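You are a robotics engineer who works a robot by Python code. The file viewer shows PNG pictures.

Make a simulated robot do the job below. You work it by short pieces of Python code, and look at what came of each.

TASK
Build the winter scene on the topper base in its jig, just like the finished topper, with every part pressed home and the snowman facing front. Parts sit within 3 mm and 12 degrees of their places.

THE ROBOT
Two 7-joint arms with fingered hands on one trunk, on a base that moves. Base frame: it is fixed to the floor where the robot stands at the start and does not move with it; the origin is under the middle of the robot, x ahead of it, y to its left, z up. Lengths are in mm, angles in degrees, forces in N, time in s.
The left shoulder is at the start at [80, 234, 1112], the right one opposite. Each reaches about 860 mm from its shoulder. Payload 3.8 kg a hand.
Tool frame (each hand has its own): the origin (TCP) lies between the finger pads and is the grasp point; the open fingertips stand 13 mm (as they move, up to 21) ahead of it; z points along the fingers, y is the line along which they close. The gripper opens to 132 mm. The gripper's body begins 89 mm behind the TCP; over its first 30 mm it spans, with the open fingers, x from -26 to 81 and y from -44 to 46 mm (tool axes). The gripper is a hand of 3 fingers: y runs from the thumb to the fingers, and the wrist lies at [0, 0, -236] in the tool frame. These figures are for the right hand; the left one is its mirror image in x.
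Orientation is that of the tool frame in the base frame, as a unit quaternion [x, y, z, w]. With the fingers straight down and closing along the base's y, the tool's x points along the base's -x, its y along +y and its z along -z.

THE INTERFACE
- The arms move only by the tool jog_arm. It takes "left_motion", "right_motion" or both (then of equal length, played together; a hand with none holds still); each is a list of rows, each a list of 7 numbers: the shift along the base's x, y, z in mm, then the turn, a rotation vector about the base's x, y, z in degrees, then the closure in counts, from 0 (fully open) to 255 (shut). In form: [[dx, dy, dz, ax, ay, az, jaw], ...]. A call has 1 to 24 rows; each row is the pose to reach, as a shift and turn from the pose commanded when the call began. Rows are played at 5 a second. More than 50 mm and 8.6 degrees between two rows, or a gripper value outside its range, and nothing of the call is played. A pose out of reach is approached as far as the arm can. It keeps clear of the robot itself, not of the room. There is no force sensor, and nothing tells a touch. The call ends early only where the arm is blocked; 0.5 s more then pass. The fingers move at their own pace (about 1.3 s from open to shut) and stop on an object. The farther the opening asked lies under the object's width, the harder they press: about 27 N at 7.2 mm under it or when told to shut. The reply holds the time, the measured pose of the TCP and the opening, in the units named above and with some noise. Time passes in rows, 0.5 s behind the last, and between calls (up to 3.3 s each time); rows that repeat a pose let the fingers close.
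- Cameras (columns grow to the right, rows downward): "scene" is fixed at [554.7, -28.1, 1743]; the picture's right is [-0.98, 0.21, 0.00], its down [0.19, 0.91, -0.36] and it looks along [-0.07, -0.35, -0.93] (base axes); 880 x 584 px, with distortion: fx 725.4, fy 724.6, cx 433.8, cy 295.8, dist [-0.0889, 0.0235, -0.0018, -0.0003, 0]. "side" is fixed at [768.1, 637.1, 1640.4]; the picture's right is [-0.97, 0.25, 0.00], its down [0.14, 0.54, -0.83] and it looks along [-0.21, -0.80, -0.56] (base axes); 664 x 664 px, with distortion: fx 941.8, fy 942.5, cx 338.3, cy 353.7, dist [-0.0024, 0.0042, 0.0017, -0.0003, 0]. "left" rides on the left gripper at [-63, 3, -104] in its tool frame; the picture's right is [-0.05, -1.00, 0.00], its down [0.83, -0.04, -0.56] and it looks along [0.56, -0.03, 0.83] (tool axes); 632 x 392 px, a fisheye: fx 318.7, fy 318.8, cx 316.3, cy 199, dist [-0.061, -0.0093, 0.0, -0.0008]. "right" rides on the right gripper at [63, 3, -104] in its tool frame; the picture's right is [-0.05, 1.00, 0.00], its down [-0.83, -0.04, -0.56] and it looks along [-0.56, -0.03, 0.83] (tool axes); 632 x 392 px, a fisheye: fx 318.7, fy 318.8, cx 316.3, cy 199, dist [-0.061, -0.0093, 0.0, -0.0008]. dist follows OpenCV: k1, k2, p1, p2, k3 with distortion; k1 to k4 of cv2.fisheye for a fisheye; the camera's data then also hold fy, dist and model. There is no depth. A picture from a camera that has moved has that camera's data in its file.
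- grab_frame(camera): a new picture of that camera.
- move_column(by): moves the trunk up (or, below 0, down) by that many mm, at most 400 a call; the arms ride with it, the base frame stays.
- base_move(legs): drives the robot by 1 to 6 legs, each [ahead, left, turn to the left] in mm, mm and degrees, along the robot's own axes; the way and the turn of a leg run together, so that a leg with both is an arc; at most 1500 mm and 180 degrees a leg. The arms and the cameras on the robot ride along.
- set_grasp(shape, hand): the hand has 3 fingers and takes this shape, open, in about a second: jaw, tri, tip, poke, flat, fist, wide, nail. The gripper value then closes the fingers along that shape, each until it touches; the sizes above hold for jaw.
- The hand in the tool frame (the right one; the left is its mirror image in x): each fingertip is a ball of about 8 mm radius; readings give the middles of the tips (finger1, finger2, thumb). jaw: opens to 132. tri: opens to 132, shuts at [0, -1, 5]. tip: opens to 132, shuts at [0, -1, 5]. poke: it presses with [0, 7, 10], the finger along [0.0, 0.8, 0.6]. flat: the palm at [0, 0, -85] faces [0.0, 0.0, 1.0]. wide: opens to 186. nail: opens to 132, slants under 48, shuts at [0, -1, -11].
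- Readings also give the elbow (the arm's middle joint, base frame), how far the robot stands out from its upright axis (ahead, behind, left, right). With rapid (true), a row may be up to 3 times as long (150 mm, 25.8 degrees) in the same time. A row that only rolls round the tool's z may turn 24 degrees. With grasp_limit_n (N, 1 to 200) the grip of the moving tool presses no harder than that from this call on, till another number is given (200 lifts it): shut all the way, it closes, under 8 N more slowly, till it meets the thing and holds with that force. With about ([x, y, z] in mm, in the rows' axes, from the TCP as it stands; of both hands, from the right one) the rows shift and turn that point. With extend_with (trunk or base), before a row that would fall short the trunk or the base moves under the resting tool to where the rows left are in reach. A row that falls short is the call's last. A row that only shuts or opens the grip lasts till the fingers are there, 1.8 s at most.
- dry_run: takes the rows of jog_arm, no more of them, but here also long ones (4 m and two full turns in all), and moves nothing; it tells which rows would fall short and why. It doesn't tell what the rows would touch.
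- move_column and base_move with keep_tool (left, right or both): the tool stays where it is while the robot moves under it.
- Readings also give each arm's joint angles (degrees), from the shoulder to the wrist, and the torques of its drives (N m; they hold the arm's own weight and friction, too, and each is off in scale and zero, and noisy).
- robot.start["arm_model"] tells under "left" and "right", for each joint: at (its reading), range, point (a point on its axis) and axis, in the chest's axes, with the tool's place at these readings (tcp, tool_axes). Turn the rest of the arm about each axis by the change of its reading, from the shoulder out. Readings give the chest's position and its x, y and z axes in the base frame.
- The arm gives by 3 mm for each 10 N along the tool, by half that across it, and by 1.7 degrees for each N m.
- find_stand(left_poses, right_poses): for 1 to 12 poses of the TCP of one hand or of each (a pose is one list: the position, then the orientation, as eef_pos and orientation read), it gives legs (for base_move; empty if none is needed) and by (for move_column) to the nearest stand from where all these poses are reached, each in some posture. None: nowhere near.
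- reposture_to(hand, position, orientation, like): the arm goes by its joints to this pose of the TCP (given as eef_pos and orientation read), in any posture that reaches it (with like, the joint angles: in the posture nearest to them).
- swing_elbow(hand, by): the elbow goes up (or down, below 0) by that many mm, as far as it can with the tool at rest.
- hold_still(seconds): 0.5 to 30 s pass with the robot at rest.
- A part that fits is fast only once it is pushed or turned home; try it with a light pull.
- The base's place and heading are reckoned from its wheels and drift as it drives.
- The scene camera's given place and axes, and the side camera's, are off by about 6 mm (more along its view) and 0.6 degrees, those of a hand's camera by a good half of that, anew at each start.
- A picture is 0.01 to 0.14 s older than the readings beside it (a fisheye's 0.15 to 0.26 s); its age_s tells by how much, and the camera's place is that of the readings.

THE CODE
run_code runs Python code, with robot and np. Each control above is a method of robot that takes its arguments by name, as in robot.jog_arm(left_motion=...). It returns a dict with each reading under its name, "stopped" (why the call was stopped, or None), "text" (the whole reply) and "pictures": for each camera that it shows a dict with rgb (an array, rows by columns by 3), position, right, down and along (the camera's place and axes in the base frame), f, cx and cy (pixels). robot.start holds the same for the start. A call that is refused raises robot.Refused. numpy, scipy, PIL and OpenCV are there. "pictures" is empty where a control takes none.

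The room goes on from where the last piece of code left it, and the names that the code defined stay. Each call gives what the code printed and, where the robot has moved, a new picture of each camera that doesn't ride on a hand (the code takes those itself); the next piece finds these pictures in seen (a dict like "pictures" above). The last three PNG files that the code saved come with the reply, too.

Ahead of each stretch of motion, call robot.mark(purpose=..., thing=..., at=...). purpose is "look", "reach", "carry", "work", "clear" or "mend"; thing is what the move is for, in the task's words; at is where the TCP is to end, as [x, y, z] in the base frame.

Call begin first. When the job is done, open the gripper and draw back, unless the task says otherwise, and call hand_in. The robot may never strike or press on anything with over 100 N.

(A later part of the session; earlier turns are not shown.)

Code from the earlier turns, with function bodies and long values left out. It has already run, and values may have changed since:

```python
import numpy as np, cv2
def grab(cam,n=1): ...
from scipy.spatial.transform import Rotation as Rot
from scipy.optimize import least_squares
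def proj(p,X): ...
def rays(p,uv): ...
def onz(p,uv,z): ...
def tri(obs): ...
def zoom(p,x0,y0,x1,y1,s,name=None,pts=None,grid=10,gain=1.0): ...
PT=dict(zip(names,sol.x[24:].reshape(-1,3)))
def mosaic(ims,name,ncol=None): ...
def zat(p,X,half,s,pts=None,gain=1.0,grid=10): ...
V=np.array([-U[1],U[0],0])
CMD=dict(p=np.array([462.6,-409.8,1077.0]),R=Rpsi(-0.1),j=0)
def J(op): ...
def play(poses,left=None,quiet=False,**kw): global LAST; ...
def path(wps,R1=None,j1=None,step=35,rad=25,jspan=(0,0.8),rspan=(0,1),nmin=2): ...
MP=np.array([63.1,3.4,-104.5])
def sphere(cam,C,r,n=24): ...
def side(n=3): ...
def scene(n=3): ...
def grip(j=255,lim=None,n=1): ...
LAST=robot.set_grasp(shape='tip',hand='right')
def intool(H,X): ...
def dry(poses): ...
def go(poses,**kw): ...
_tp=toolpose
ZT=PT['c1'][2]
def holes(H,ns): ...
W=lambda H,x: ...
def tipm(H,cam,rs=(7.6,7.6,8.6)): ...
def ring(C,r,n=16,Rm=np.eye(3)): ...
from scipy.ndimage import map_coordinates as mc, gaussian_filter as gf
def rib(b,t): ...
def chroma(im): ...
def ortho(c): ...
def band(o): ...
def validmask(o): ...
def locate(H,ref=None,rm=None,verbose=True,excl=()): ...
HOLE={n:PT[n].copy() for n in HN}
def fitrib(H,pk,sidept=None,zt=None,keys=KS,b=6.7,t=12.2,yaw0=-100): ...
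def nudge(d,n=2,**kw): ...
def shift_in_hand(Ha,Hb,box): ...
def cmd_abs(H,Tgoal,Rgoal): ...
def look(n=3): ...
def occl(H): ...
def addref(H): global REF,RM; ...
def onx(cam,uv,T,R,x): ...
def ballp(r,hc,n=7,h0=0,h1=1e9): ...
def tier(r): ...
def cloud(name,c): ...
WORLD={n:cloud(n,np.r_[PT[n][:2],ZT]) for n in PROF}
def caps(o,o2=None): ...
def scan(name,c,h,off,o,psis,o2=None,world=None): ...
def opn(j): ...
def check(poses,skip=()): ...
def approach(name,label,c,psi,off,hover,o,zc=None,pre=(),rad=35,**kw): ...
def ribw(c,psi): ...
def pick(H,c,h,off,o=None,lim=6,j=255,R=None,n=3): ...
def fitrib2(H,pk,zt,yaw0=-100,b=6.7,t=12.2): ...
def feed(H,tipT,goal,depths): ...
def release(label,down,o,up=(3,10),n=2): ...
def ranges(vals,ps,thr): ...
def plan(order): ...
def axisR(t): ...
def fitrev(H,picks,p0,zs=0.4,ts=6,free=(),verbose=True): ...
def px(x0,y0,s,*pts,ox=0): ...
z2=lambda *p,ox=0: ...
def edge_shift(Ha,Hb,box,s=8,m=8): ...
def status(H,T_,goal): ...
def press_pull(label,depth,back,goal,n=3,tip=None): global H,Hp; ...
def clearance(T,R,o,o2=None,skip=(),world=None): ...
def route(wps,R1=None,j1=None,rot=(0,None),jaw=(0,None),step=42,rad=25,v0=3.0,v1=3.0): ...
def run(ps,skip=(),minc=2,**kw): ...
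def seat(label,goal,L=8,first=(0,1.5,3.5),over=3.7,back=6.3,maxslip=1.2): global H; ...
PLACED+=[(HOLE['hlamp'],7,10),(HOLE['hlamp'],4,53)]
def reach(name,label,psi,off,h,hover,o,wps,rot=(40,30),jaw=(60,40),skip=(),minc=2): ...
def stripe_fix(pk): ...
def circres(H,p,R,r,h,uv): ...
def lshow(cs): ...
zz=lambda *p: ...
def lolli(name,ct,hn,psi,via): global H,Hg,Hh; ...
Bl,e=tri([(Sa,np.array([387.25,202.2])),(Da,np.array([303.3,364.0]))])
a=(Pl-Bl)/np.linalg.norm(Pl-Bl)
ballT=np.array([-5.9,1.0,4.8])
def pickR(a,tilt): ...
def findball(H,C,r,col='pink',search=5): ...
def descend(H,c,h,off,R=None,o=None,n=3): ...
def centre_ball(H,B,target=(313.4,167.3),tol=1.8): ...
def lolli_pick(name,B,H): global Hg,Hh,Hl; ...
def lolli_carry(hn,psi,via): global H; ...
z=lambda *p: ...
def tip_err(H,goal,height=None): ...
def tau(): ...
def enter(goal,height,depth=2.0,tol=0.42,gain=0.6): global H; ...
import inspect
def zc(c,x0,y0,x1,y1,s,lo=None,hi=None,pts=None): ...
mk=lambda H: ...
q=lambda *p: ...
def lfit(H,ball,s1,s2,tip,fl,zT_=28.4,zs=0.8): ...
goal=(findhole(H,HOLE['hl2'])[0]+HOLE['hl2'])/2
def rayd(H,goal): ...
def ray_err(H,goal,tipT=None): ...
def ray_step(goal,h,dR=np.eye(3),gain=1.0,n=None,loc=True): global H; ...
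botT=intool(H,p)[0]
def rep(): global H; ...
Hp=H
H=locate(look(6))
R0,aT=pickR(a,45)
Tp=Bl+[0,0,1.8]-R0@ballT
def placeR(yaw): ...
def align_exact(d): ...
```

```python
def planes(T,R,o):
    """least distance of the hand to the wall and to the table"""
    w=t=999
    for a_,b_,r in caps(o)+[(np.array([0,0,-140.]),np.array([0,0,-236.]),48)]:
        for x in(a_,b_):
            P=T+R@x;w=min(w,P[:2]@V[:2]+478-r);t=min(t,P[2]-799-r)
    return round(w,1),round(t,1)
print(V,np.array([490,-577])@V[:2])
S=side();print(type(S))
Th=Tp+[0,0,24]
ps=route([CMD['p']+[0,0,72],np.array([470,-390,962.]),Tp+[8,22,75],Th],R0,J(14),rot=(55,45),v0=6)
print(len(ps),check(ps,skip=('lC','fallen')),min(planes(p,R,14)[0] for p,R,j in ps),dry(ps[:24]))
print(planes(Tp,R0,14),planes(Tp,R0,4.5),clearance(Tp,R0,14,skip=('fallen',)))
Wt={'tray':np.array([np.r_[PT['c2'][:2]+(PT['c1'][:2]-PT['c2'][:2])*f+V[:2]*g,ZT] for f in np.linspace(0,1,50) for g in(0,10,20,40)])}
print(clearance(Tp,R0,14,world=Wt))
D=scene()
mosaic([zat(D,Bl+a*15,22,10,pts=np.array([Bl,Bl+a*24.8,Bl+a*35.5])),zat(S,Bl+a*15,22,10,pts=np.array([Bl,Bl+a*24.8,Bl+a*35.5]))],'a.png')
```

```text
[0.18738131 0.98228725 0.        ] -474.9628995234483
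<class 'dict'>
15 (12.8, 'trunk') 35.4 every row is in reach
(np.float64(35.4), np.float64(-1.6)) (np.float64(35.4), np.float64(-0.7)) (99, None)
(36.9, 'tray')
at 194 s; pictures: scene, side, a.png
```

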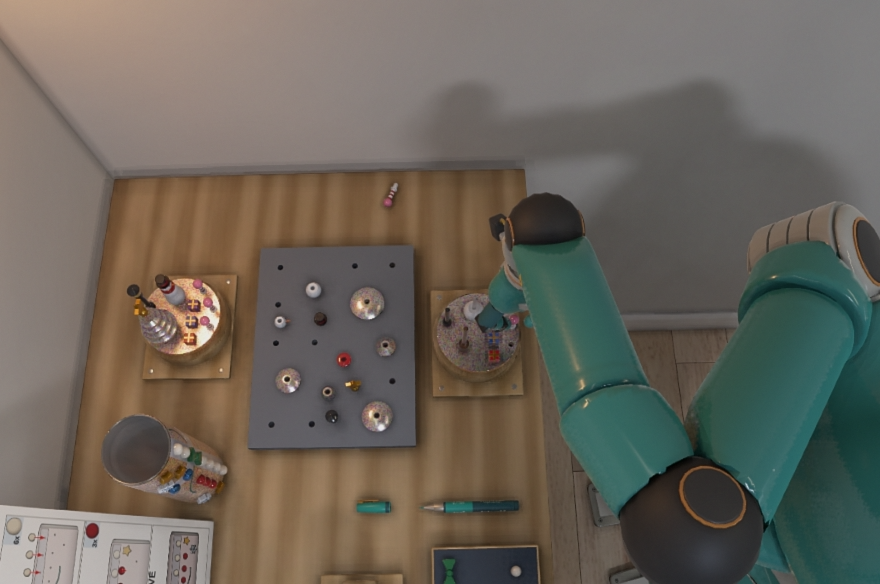

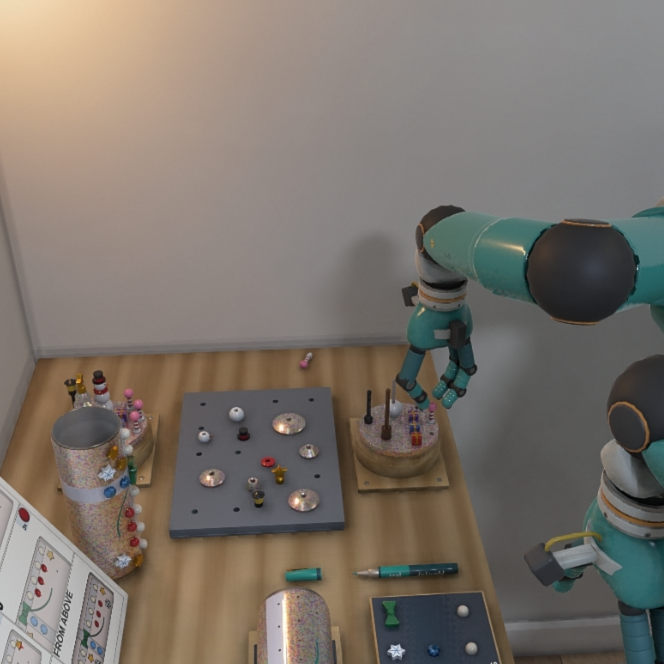

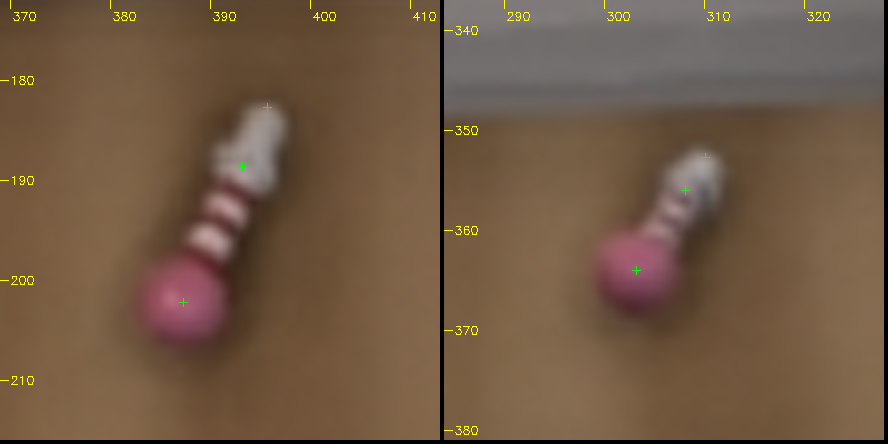

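```python
for hole in([582,-433],[684.6,-452.7],[530.5,-423.4]):
  for yaw in(30,45,60,75,90):
    R1=placeR(yaw);T1=np.r_[hole,ZT+25.3+3]-R1@ballT
    rv=Rot.from_matrix(R1@R0.T).as_rotvec()
    seq=[ps[4],ps[9],(Tp,R0,230),(Tp+[0,0,80],R0,255)]
    A=Tp+[0,0,80];Bq=T1+[0,0,60]
    mid=[(A+(Bq-A)*f,Rot.from_rotvec(rv*f).as_matrix()@R0,255) for f in np.linspace(0.1,1,10)]
    print(hole,yaw,round(np.degrees(np.linalg.norm(rv))),dry(seq+mid+[(T1,R1,255)])[:100],clearance(T1,R1,12),min(clearance(p,R,8)[0] for p,R,j in mid),min(planes(p,R,8)[0] for p,R,j in mid))
```

```text
[582, -433] 30 158 every row is in reach (11.3, 'T1') 61.8 48.9
[582, -433] 45 148 every row is in reach (6.3, 'T1') 61.3 48.4
[582, -433] 60 137 every row is in reach (3.9, 'T1') 60.3 47.9
[582, -433] 75 127 every row is in reach (3.8, 'T1') 60.4 47.4
[582, -433] 90 118 every row is in reach (6.1, 'T1') 62.2 46.8
[684.6, -452.7] 30 158 every row is in reach (25.4, 'head') 54.8 48.9
[684.6, -452.7] 45 148 every row is in reach (16.9, 'head') 55.5 48.4
[684.6, -452.7] 60 137 every row is in reach (16.9, 'head') 56.7 47.9
[684.6, -452.7] 75 127 every row is in reach (14.1, 'mid') 56.7 47.3
[684.6, -452.7] 90 118 every row is in reach (5.9, 'mid') 57.8 46.8
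[530.5, -423.4] 30 158 every row is in reach (6.5, 'post') 25.7 48.9
[530.5, -423.4] 45 148 every row is in reach (-21.1, 'post') 17.7 48.4
[530.5, -423.4] 60 137 every row is in reach (-18.0, 'sball') 9.5 47.9
[530.5, -423.4] 75 127 every row is in reach (4.5, 'post') 27.6 47.3
[530.5, -423.4] 90 118 every row is in reach (15.4, 'sball') 42.3 46.8
at 194 s; pictures: scene, side
```

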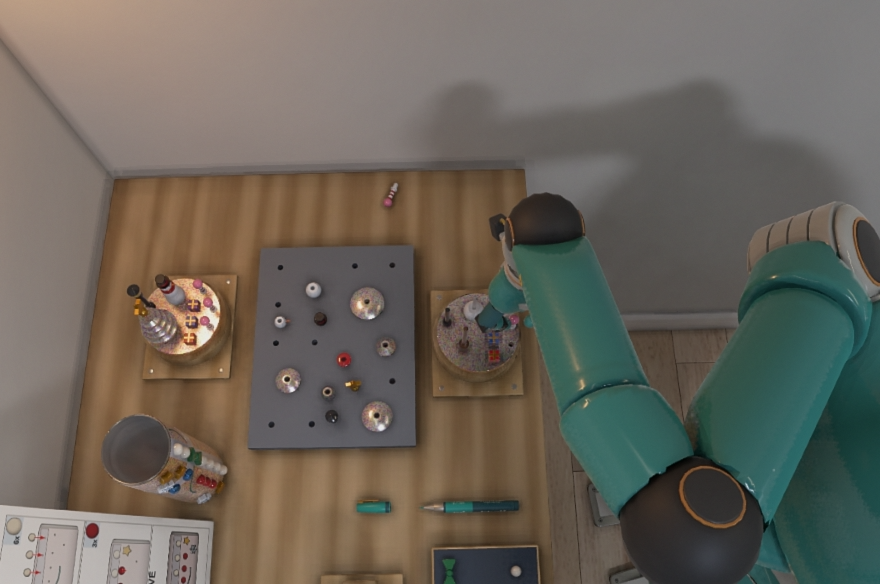

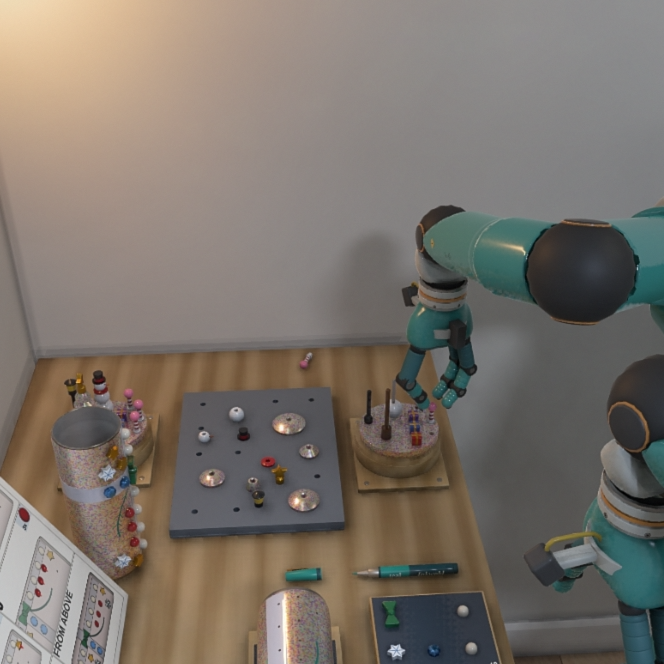

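```python
def clear2(T,R,o,skip=()):
    best=(99,None);C=caps(o)+[(np.array([0,0,-140.]),np.array([0,0,-236.]),48),(np.array([55,0,-100.]),np.array([55,0,-110.]),28)]
    for n,P in WORLD.items():
        if n in skip: continue
        Q=(P-T)@R
        for a_,b_,r in C:
            ab=b_-a_;t=np.clip((Q-a_)@ab/max(ab@ab,1e-9),0,1);d=np.linalg.norm(Q-a_-t[:,None]*ab,axis=1).min()-r
            if d<best[0]:best=(round(float(d),1),n)
    return best
for hole in([582,-433],[530.5,-423.4]):
  for yaw in(105,120,135):
    R1=placeR(yaw);T1=np.r_[hole,ZT+25.3+3]-R1@ballT
    rv=Rot.from_matrix(R1@R0.T).as_rotvec()
    seq=[ps[4],ps[9],(Tp,R0,230),(Tp+[0,0,80],R0,255)]
    A=Tp+[0,0,80];Bq=T1+[0,0,60]
    mid=[(A+(Bq-A)*f,Rot.from_rotvec(rv*f).as_matrix()@R0,255) for f in np.linspace(0.1,1,10)]
    print(hole,yaw,round(np.degrees(np.linalg.norm(rv))),dry(seq+mid+[(T1,R1,255)])[:100],clear2(T1,R1,12,('fallen',)),min(clear2(p,R,8,('fallen',))[0] for p,R,j in mid),min(planes(p,R,8)[0] for p,R,j in mid),R1[:,0].round(2))
print(min(clear2(p,R,14,('fallen','lC')) for p,R,j in ps))
```

```text
[582, -433] 105 110 every row is in reach (10.9, 'T1') 65.0 45.0 [-0.73 -0.27 -0.63]
[582, -433] 120 102 every row is in reach (18.3, 'T1') 68.5 37.9 [-0.64 -0.45 -0.63]
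[582, -433] 135 96 every row is in reach (23.5, 'T1') 72.3 28.6 [-0.5  -0.6  -0.63]
[530.5, -423.4] 105 110 every row is in reach (31.6, 'T1') 50.5 44.9 [-0.73 -0.27 -0.63]
[530.5, -423.4] 120 102 every row is in reach (33.5, 'T1') 58.5 37.9 [-0.64 -0.45 -0.63]
[530.5, -423.4] 135 96 every row is in reach (35.9, 'T1') 69.9 28.5 [-0.5  -0.6  -0.63]
(15.7, 'trunk')
at 194 s; pictures: scene, side
```

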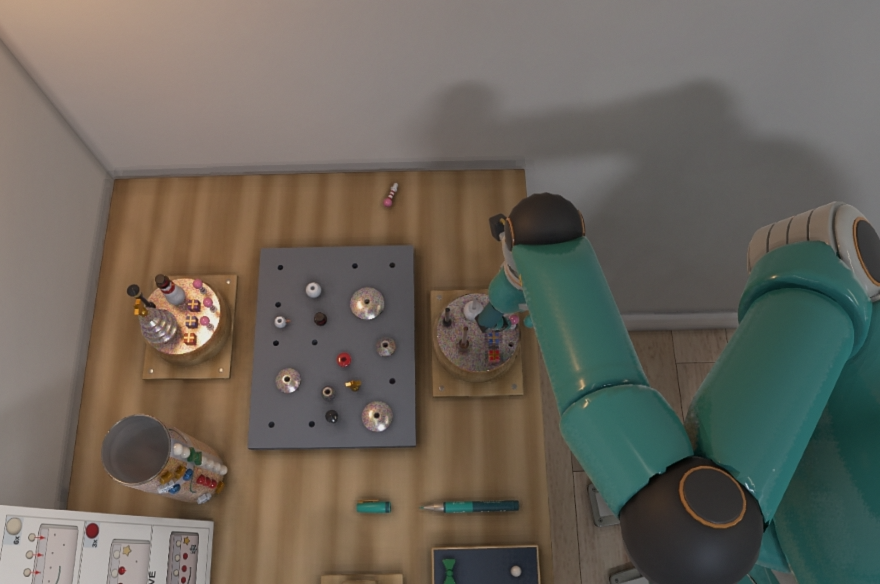

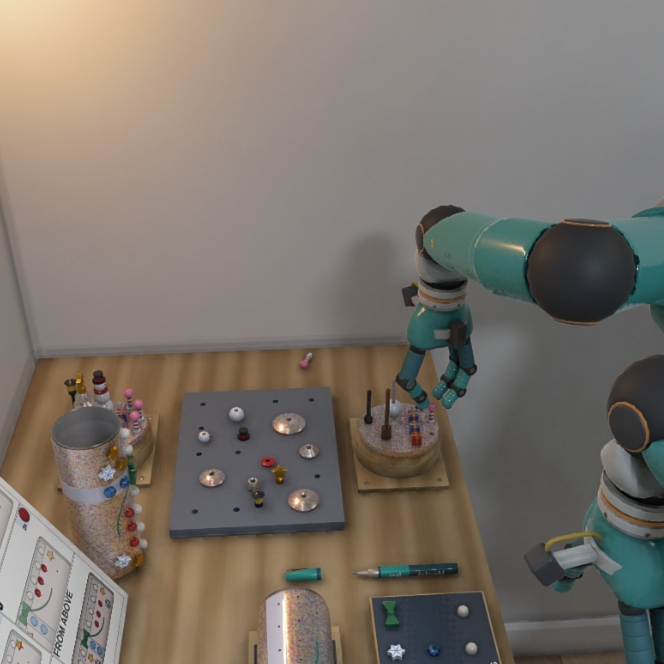

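```python
robot.mark(purpose="mend",thing="fallen lollipop",at=Tp.round(1).tolist())
go(ps)
H=look(6)
uv,k=findball(H,Bl,6.47);print(uv,k,proj(H,Bl),onz(H,uv,805.5))
zoom(H,220,60,420,260,4.5,'a.png',gain=1.3,pts=proj(H,np.array([Bl,Bl+a*24.8,Bl+a*35.5,W(H,ballT)])))
```

```text
t 197.6 stop None pos [521.1, -529.0, 837.5] err [-0.3  0.2 -0.5] rot [0.06 0.14 0.01] open 14.8
   tips [[11.6, 15.3, 4.8], [-12.0, 13.8, 4.6], [0.3, -16.3, 4.1]] elbow [459.2, -137.0, 1059.5] q [110.3, 3.9, 110.9, 84.8, 59.6, 61.1, -50.8] tau [16.87, 3.24, -6.56, 2.42, -0.39, -0.35, -0.1]
[302.08824083 198.69159834] 1.0732382252502646 [[301.29935347 198.48955324]] [[ 518.15969118 -526.87795887  805.5       ]]
at 198 s; pictures: scene, side, a.png
```

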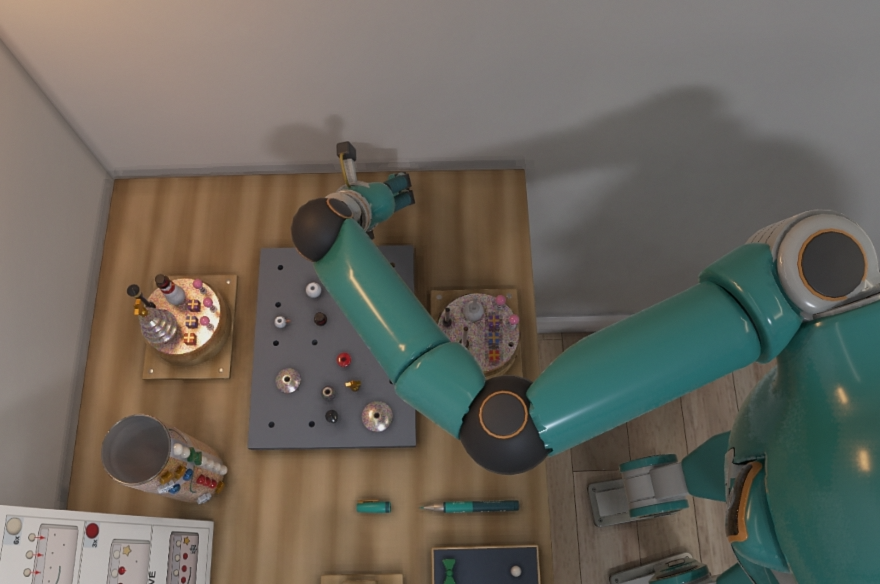

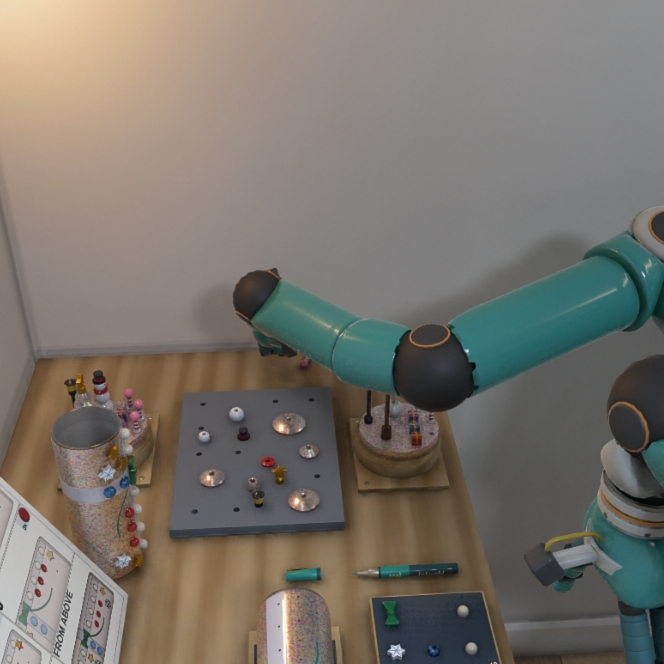

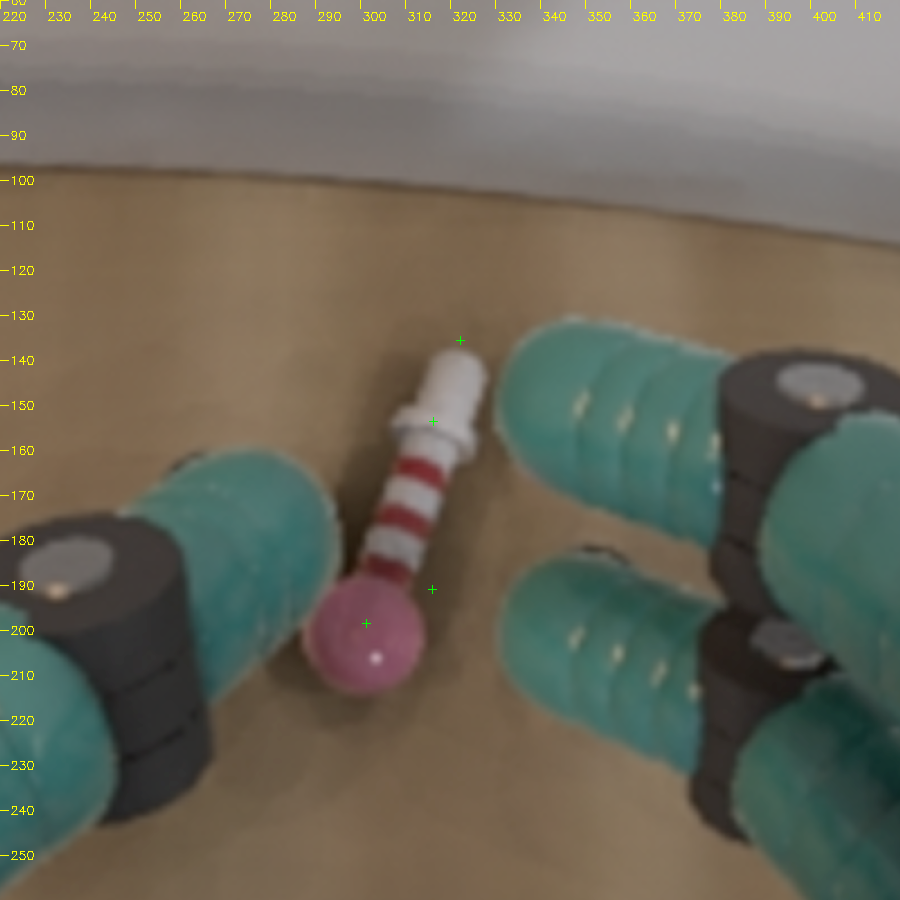

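```python
def fitcirc(H,uvs,r):
    d=rays(H,np.array(uvs));x=np.linalg.lstsq(d,np.ones(len(d)),rcond=None)[0];c=1/np.linalg.norm(x);u=x*c
    return H['position']+u*r/np.sqrt(1-c*c)
def findball2(H,uv0,rp,ang=(0,360)):
    a_=H['rgb'].astype(np.float32);g=cv2.GaussianBlur((a_[...,0]+a_[...,2]-2*a_[...,1])/(a_.mean(2)+15),(0,0),0.5)
    t=np.radians(np.arange(ang[0],ang[1],8));d=np.stack([np.cos(t),np.sin(t)],1);rr=np.arange(rp-3,rp+3,0.1);P=[]
    for k in d:
        v=mc(g,(uv0+rr[:,None]*k).T[::-1],order=1);gr=-np.gradient(gf(v,4));P.append(uv0+k*rr[gr.argmax()])
    P=np.array(P);s=least_squares(lambda x:np.linalg.norm(P-x[:2],axis=1)-x[2],np.r_[uv0,rp],loss='cauchy',f_scale=0.3)
    return s.x,P
x,P=findball2(H,np.array([301,201.]),13.2,(-35,180));print(x,np.linalg.norm(proj(H,sphere(H,Bl,6.47,8))-proj(H,Bl),axis=1).mean())
B1=onz(H,x[:2],805.5)[0];F1=onz(H,np.array([316.2,156.]),804.0)[0];a1=(F1-B1);print(B1,F1,np.linalg.norm(a1));a1/=np.linalg.norm(a1);print(a1,a)
Hf0=H;x0f=x
R0b,_=pickR(a1,45);ballT=np.array([-5.8,1.0,4.7])
Tn=B1+[0,0,1.9+3.5]-R0b@ballT
pc=CMD['p']+(Tn-H['T']);print(pc-CMD['p'])
play(path([pc+[0,0,8],pc],R0b,step=7,rad=5,nmin=4,rspan=(0,0.6)))
H=look(6);x,P=findball2(H,proj(H,B1)[0],15.3,(-35,200));print(x,proj(H,B1),onz(H,x[:2],805.5),tri([(Hf0,x0f[:2]),(H,x[:2])]))
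print(intool(H,onz(H,x[:2],805.5)))
zoom(H,250,100,390,240,6,'a.png',gain=1.3,pts=np.vstack([P,proj(H,W(H,ballT))]))
```

```text
[301.53638222 200.76470457  12.93886523] 13.201385606577627
[ 518.64057723 -525.93116267  805.5       ] [ 506.09149851 -547.05501207  804.        ] 24.6159783490088
[-0.50979403 -0.85813568 -0.06093603] [-0.50994137 -0.85838898 -0.0559299 ]
[  0.31466081   1.68315832 -21.03855226]
t 198.8 stop None pos [522.4, -527.7, 819.5] err [ 0.7 -0.2  2.5] rot [-0.22  0.23  0.13] open 14.8
   tips [[11.6, 15.3, 4.8], [-12.0, 13.8, 4.6], [0.3, -15.0, 3.5]] elbow [456.7, -136.6, 1046.9] q [108.4, 3.5, 111.5, 83.5, 60.5, 60.4, -49.1] tau [15.33, 4.25, -5.64, 1.84, -0.14, -0.19, -0.06]
[311.20522625 191.7811773   14.65936327] [[312.65231139 192.22235478]] [[ 519.23992234 -526.23403541  805.5       ]] (array([ 516.71593443, -526.54039321,  797.06197181]), [array([-0.4, -0.4]), array([0.4, 0.5])])
[[-9.93961112 -1.33906835 10.70708001]]
at 199 s; pictures: scene, side, a.png
```

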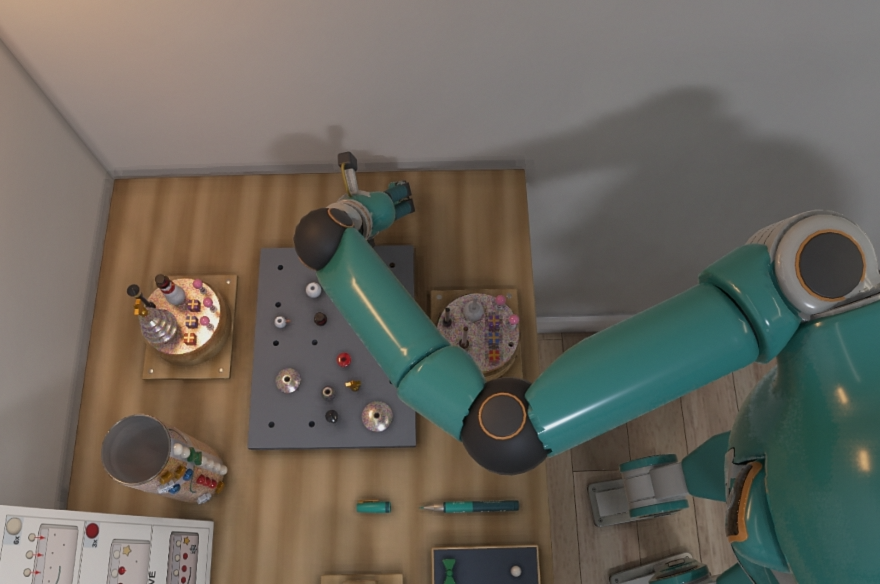

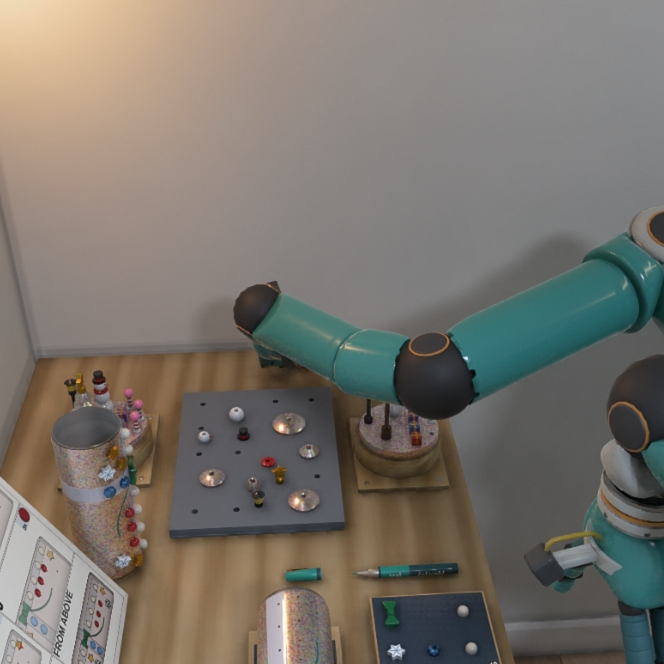

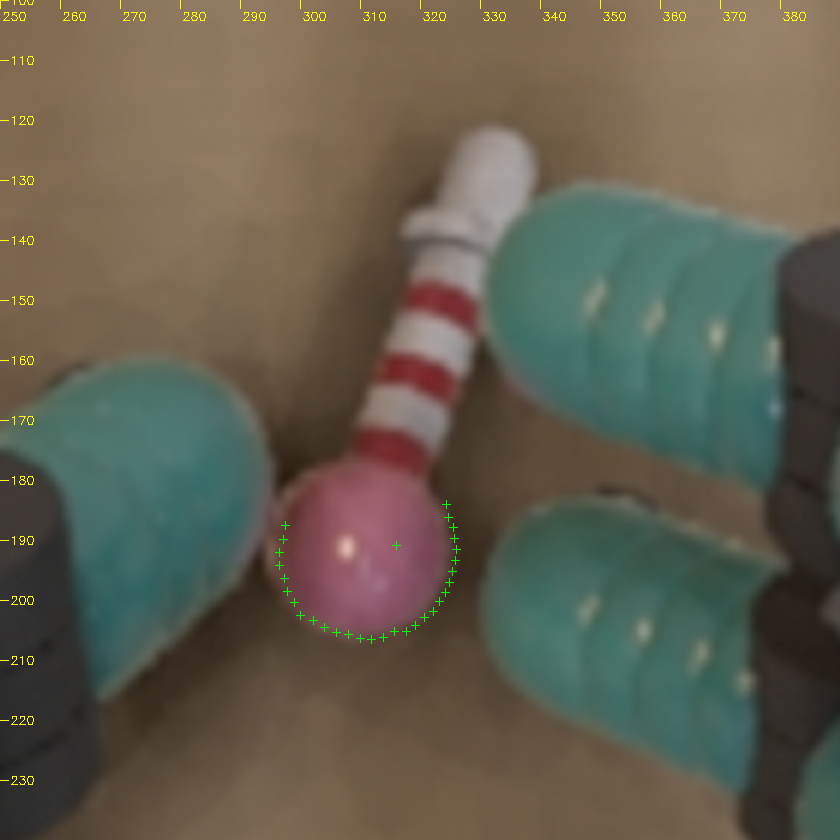

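```python
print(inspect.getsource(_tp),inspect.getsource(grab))
print((H['T']-CMD['p']).round(2),(Hf0['T']-Hf0['cmd']['p']).round(2))
r=robot.grab_frame(camera='right');print(r.keys());print(r['text'][:1500])
for nm,x_ in(('thumb',[0,-15.5,4]),('f2',[-12,14,4.8]),('f1',[12,14.5,4.8])): print(nm,W(H,np.array(x_)).round(1))
print(edge_shift(Hf0,H,(255,158,290,178)),edge_shift(Hf0,H,(350,128,380,150)))
S=side();D=scene()
mosaic([zat(S,Bl+[30,30,30],50,6,gain=1.4),zat(D,Bl+[30,30,30],50,6,gain=1.4)],'a.png');zoom(H,0,0,632,392,1.6,'b.png',gain=1.3,grid=50)
```

```text
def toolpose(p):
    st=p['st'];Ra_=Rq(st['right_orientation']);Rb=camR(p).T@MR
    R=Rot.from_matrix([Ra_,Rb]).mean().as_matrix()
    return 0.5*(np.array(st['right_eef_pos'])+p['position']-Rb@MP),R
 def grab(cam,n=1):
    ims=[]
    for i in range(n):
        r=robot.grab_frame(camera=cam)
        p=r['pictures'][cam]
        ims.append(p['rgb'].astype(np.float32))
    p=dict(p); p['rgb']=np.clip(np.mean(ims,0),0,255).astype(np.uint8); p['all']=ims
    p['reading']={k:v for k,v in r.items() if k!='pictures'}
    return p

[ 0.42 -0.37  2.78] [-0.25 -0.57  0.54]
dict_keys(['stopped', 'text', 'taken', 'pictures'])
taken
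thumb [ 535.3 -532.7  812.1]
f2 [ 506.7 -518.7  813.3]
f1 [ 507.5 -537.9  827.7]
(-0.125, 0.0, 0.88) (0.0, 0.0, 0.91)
at 199 s; pictures: a.png, b.png
```

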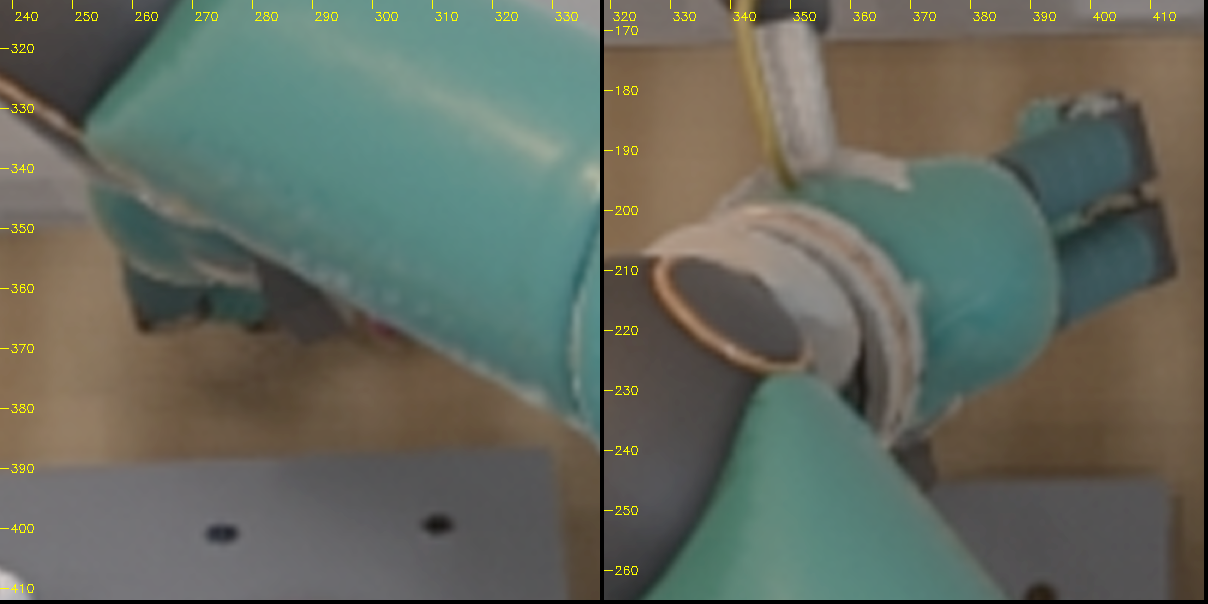

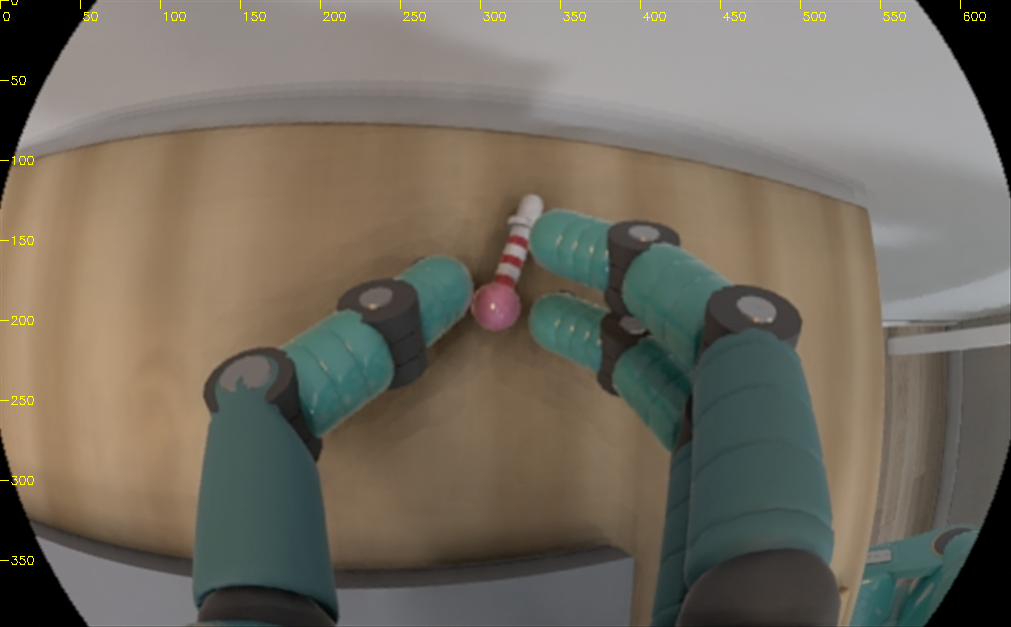

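```python
print(LAST['text'][:1200])
zoom(H,110,150,310,300,5,'a.png',gain=1.6)
for i in range(4):
    g=grab('right',1);print((g['position']-H['R']@MP-CMD['p']).round(2))
```

```text
time_s: 198.8
left_eef_pos: [444.2, 231.1, 1035.4]
left_orientation: [-0.001, 1.0, -0.001, 0.001]
left_opening: 132.1
left_shape: jaw
left_fingertips: [[-12.0, 74.3, 4.8], [12.4, 74.3, 5.2], [-0.1, -75.2, 4.5]]
left_joint angles: [116.8, 82.0, -59.7, 124.5, -63.3, 101.0, -16.2]
left_joint torques: [10.54, 2.67, 4.5, -2.06, -0.17, 0.01, -0.21]
left_elbow: [337.0, 502.8, 1201.7]
right_eef_pos: [522.4, -527.7, 819.5]
right_orientation: [-0.64, 0.681, -0.099, -0.343]
right_opening: 14.8
right_shape: tip
right_fingertips: [[11.6, 15.3, 4.8], [-12.0, 13.8, 4.6], [0.3, -15.0, 3.5]]
right_joint angles: [108.4, 3.5, 111.5, 83.5, 60.5, 60.4, -49.1]
right_joint torques: [15.33, 4.25, -5.64, 1.84, -0.14, -0.19, -0.06]
right_elbow: [456.7, -136.6, 1046.9]
right joints allow a turn about the tool's z of: [220.0, -150.0]
trunk travel left (down, up): [-400.0, 82.0]
robot x, y, heading: [67.3, 25.0, -0.2]
stands out: [597.0, 280.0, 542.0, 575.0]
chest position: [100.2, 23.9, 1098.1]
chest axes: [[0.9123, 0.0014, -0.4094], [-0.0016, 1.0, -0.0001], [0.4094, 0.0007, 0.9123]]
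[ 0.45 -0.23  2.95]
[ 0.45 -0.23  2.95]
[ 0.45 -0.23  2.95]
[ 0.45 -0.23  2.95]
at 199 s; pictures: a.png
```

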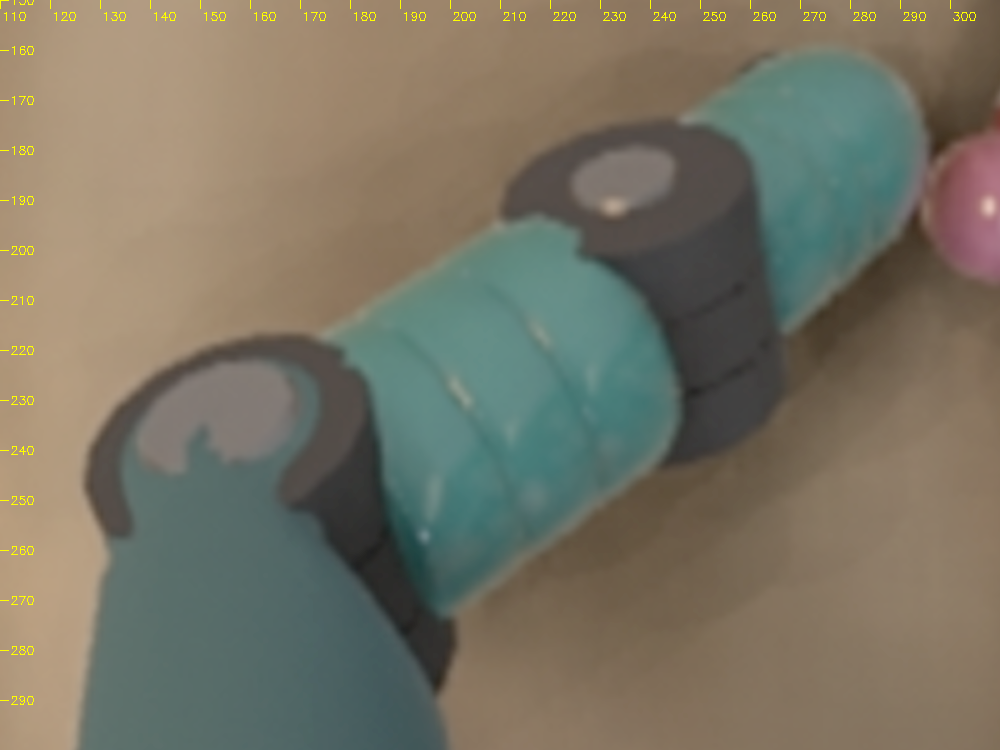

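```python
def f(x):
    w,y,z=x;return np.r_[proj(H,W(H,np.array([w,y,z])))[0]-[236,187],proj(H,W(H,np.array([-w,y,z])))[0]-[245,229]]
s=least_squares(f,[10,-26,-14]);print(s.x,s.fun)
w,y,z=s.x
t=np.linspace(0,2*np.pi,24)
for r_ in(8.5,9.5):
    ringT=np.array([[sx*w,y+r_*np.cos(k),z+r_*np.sin(k)] for sx in(1,-1) for k in t]);Pw=H['T']+ringT@H['R'].T;print(r_,Pw[:,2].min())
zoom(H,190,150,310,270,7,'a.png',gain=1.6,pts=proj(H,Pw))
# table height from the table's wall edge and wood texture between the two views
g0=cv2.GaussianBlur(Hf0['rgb'].astype(np.float32).mean(2),(0,0),1);g1=cv2.GaussianBlur(H['rgb'].astype(np.float32).mean(2),(0,0),1)
uv=np.array([[u,v] for u in range(40,520,2) for v in range(95,150,2) if not(290<u<440 and v>110) and v>95+((u-230)/300)**2*60],float)
for zt in range(790,812,2):
    X=onz(H,uv,zt);b0=mc(g0-gf(g0,6),proj(Hf0,X).T[::-1],order=1);b1=mc(g1-gf(g1,6),uv.T[::-1],order=1);m=(np.abs(b0)<3)&(np.abs(b1)<3);print(zt,round(np.corrcoef(b0[m],b1[m])[0,1],3),end='; ')
```

```text
[  9.26579888 -25.82416824 -14.63116519] [-0.13377627  0.02782948  0.14535591 -0.03409098]
8.5 810.5724684524579
9.5 809.7673296120714
790 0.655; 792 0.667; 794 0.674; 796 0.68; 798 0.684; 800 0.695; 802 0.699; 804 0.703; 806 0.704; 808 0.702; 810 0.711;
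at 199 s; pictures: a.png
```

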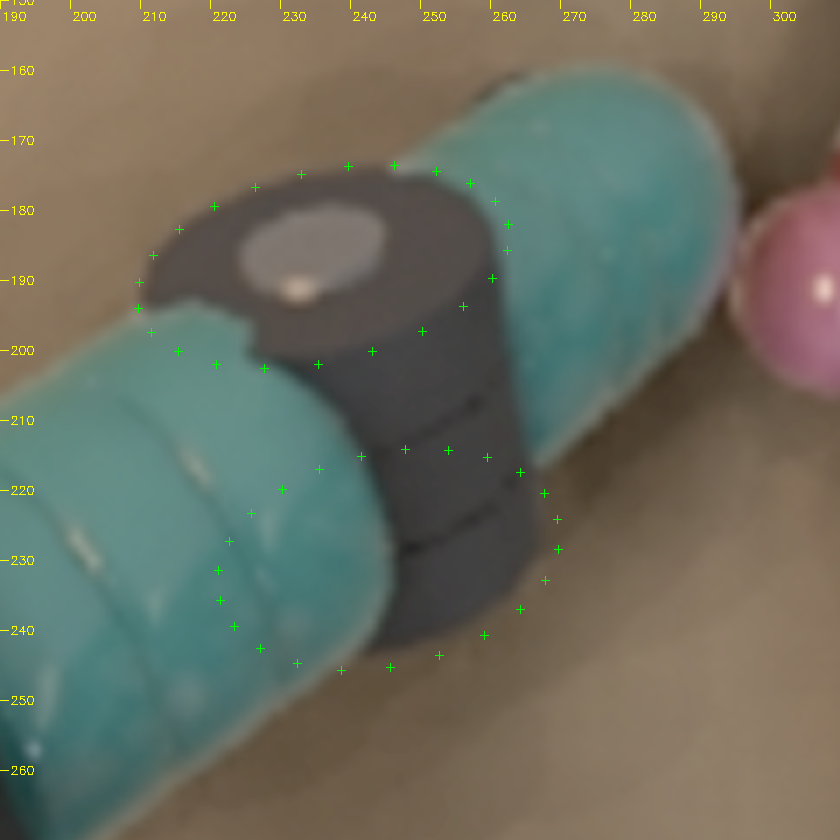

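```python
Hf1=H;B2=onz(H,x[:2],806.0)[0]
Tn=B2+[0,0,1.9]-H['R']@ballT;d=Tn-H['T'];print(d)
nudge([d[0]*0.8,d[1]*0.8,-2.2],2)
H=look(6);print((H['T']-CMD['p']).round(2),(H['T']-Hf1['T']).round(2));x,P=findball2(H,proj(H,B2)[0],15.0,(-35,160));print(x,proj(H,B2))
print(edge_shift(Hf0,H,(255,158,290,178)),edge_shift(Hf0,H,(350,128,380,150)),edge_shift(Hf0,H,(335,182,370,222)))
zoom(H,250,100,390,240,6,'a.png',gain=1.3,pts=np.vstack([P,proj(H,W(H,ballT)-[0,0,1.9])]))
```

```text
[ 0.08434723 -0.45241711 -5.24554863]
t 199.6 stop None pos [522.8, -527.7, 819.3] err [1.  0.2 4.5] rot [-0.04 -0.07  0.28] open 13.7
   tips [[11.6, 15.3, 4.8], [-12.0, 13.8, 4.6], [0.3, -15.0, 3.5]] elbow [459.4, -133.7, 1044.9] q [108.5, 3.6, 111.7, 83.6, 60.8, 60.2, -49.3] tau [14.57, 3.18, -3.75, 2.48, 0.09, 0.44, -0.12]
[ 1.37 -0.07  4.56] [ 1.01 -0.06 -0.42]
[314.60959584 191.49453082  14.10280823] [[313.80021386 191.34691073]]
(2.875, -0.125, 0.87) (0.0, 0.0, 0.89) (0.0, 0.0, 0.85)
at 200 s; pictures: scene, side, a.png
```

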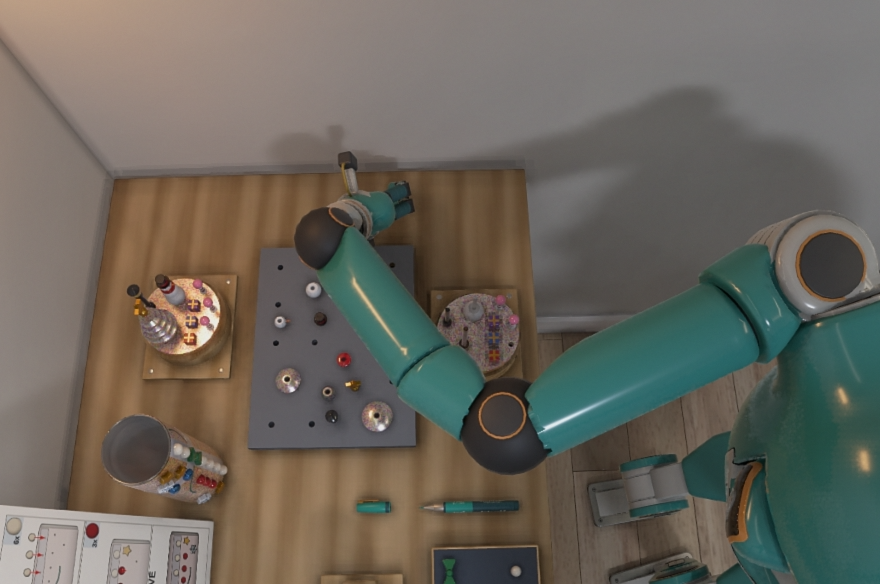

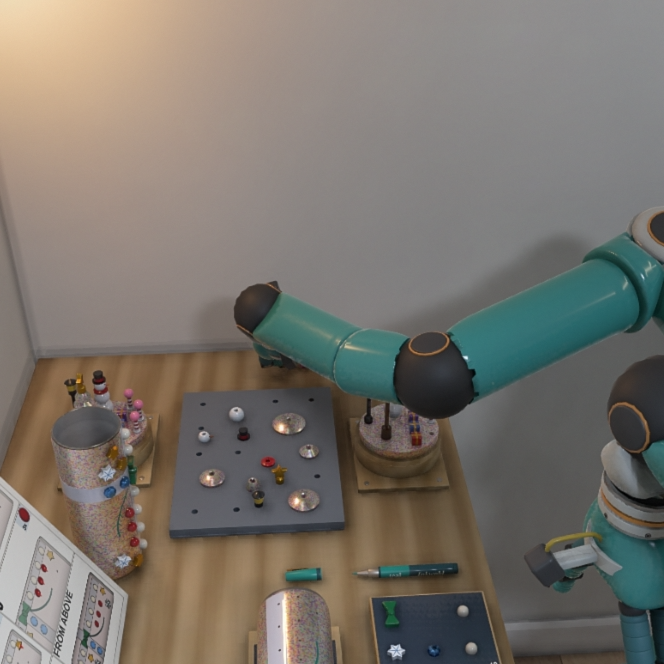

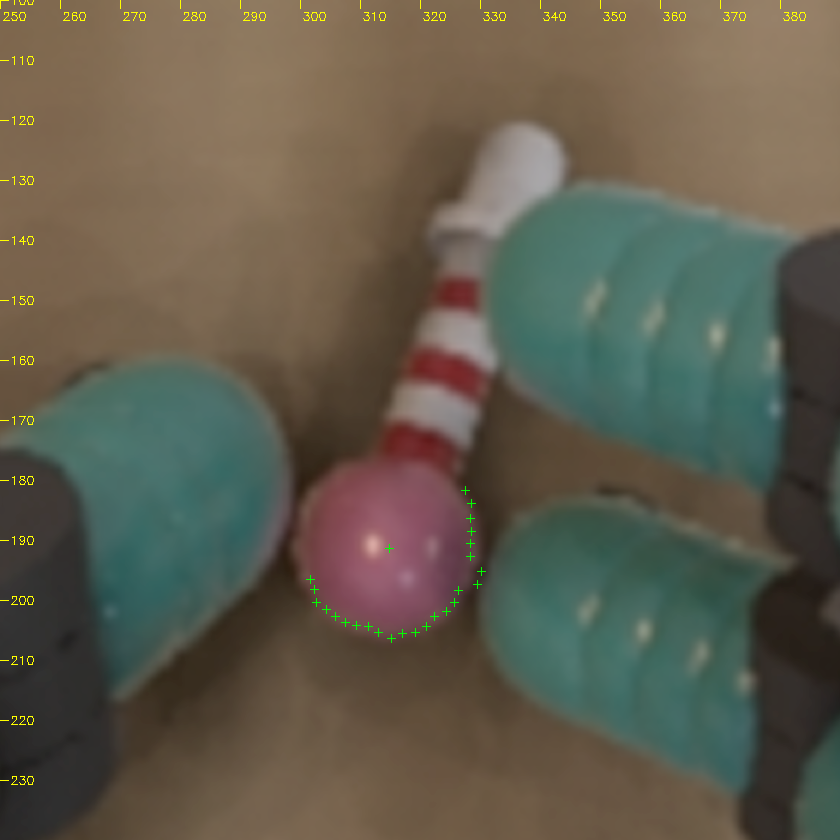

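```python
p=CMD['p'].copy();R=CMD['R']
play([(p+[0.5,0,2.2],R,J(14))],quiet=True,grasp_limit_n=4)
grip(255,4);Hh=look(6);print((Hh['T']-CMD['p']).round(2))
zoom(Hh,250,100,390,240,6,'a.png',gain=1.3)
```

```text
t 201.3 stop None pos [522.2, -526.8, 819.0] err [-0.1  1.1  2. ] rot [ 0.19 -0.    0.21] open 3.4
   tips [[12.5, 6.1, 4.0], [-12.0, 11.0, 5.6], [-0.2, -10.0, 4.0]] elbow [458.7, -135.1, 1045.8] q [108.5, 3.7, 111.8, 83.4, 60.8, 60.5, -49.4] tau [16.3, 4.72, -6.3, 2.03, -0.46, -0.28, -0.1]
[0.18 0.98 1.7 ]
at 201 s; pictures: scene, side, a.png
```

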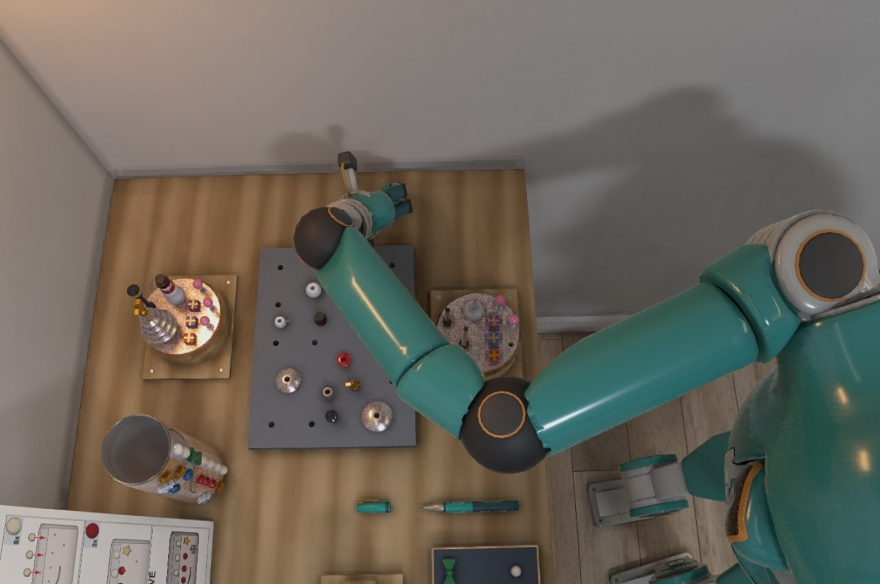

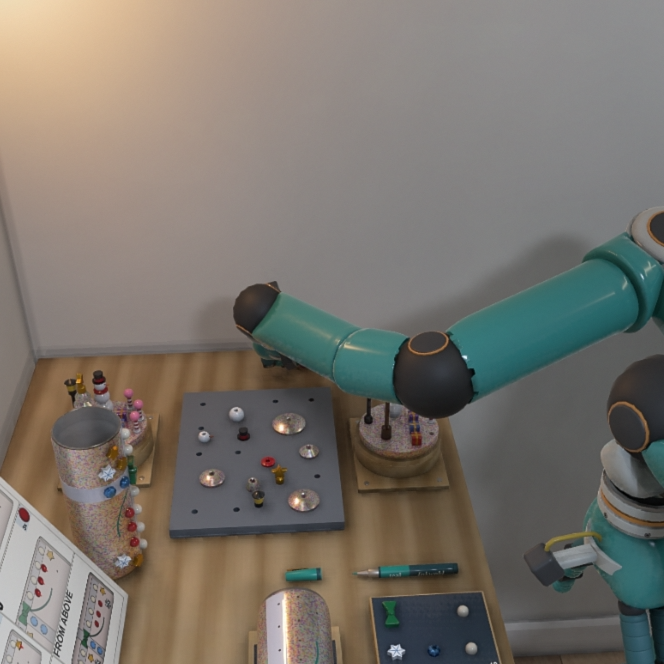

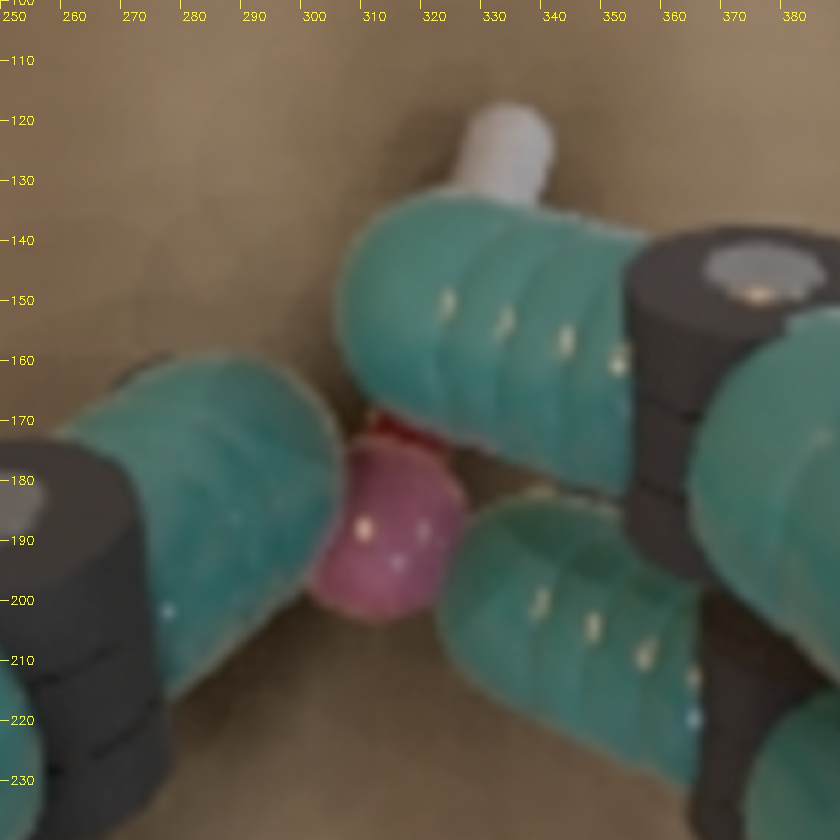

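```python
WORLD.pop('fallen',None)
play([(CMD['p']+[0,0,s],CMD['R'],255) for s in(1.5,3.5,6,9)]);Hl=look(6)
print([edge_shift(Hh,Hl,b) for b in((300,170,328,206),(322,114,346,134),(265,158,300,178))])
mosaic([zoom(c,270,100,370,230,6,gain=1.3) for c in(Hh,Hl)],'a.png')
```

```text
t 202.5 stop None pos [521.9, -527.6, 826.2] err [-0.4  0.3  0.2] rot [ 0.19 -0.    0.21] open 3.0
   tips [[12.5, 6.1, 4.0], [-12.0, 11.0, 5.6], [-0.2, -10.0, 4.0]] elbow [459.8, -137.0, 1050.8] q [109.3, 3.8, 111.4, 84.0, 60.5, 60.8, -50.2] tau [17.27, 4.22, -6.84, 2.25, -0.45, -0.26, -0.06]
[(0.0, 0.0, 0.78), (0.875, 0.25, 0.91), (2.0, 0.0, 0.85)]
at 203 s; pictures: scene, side, a.png
```

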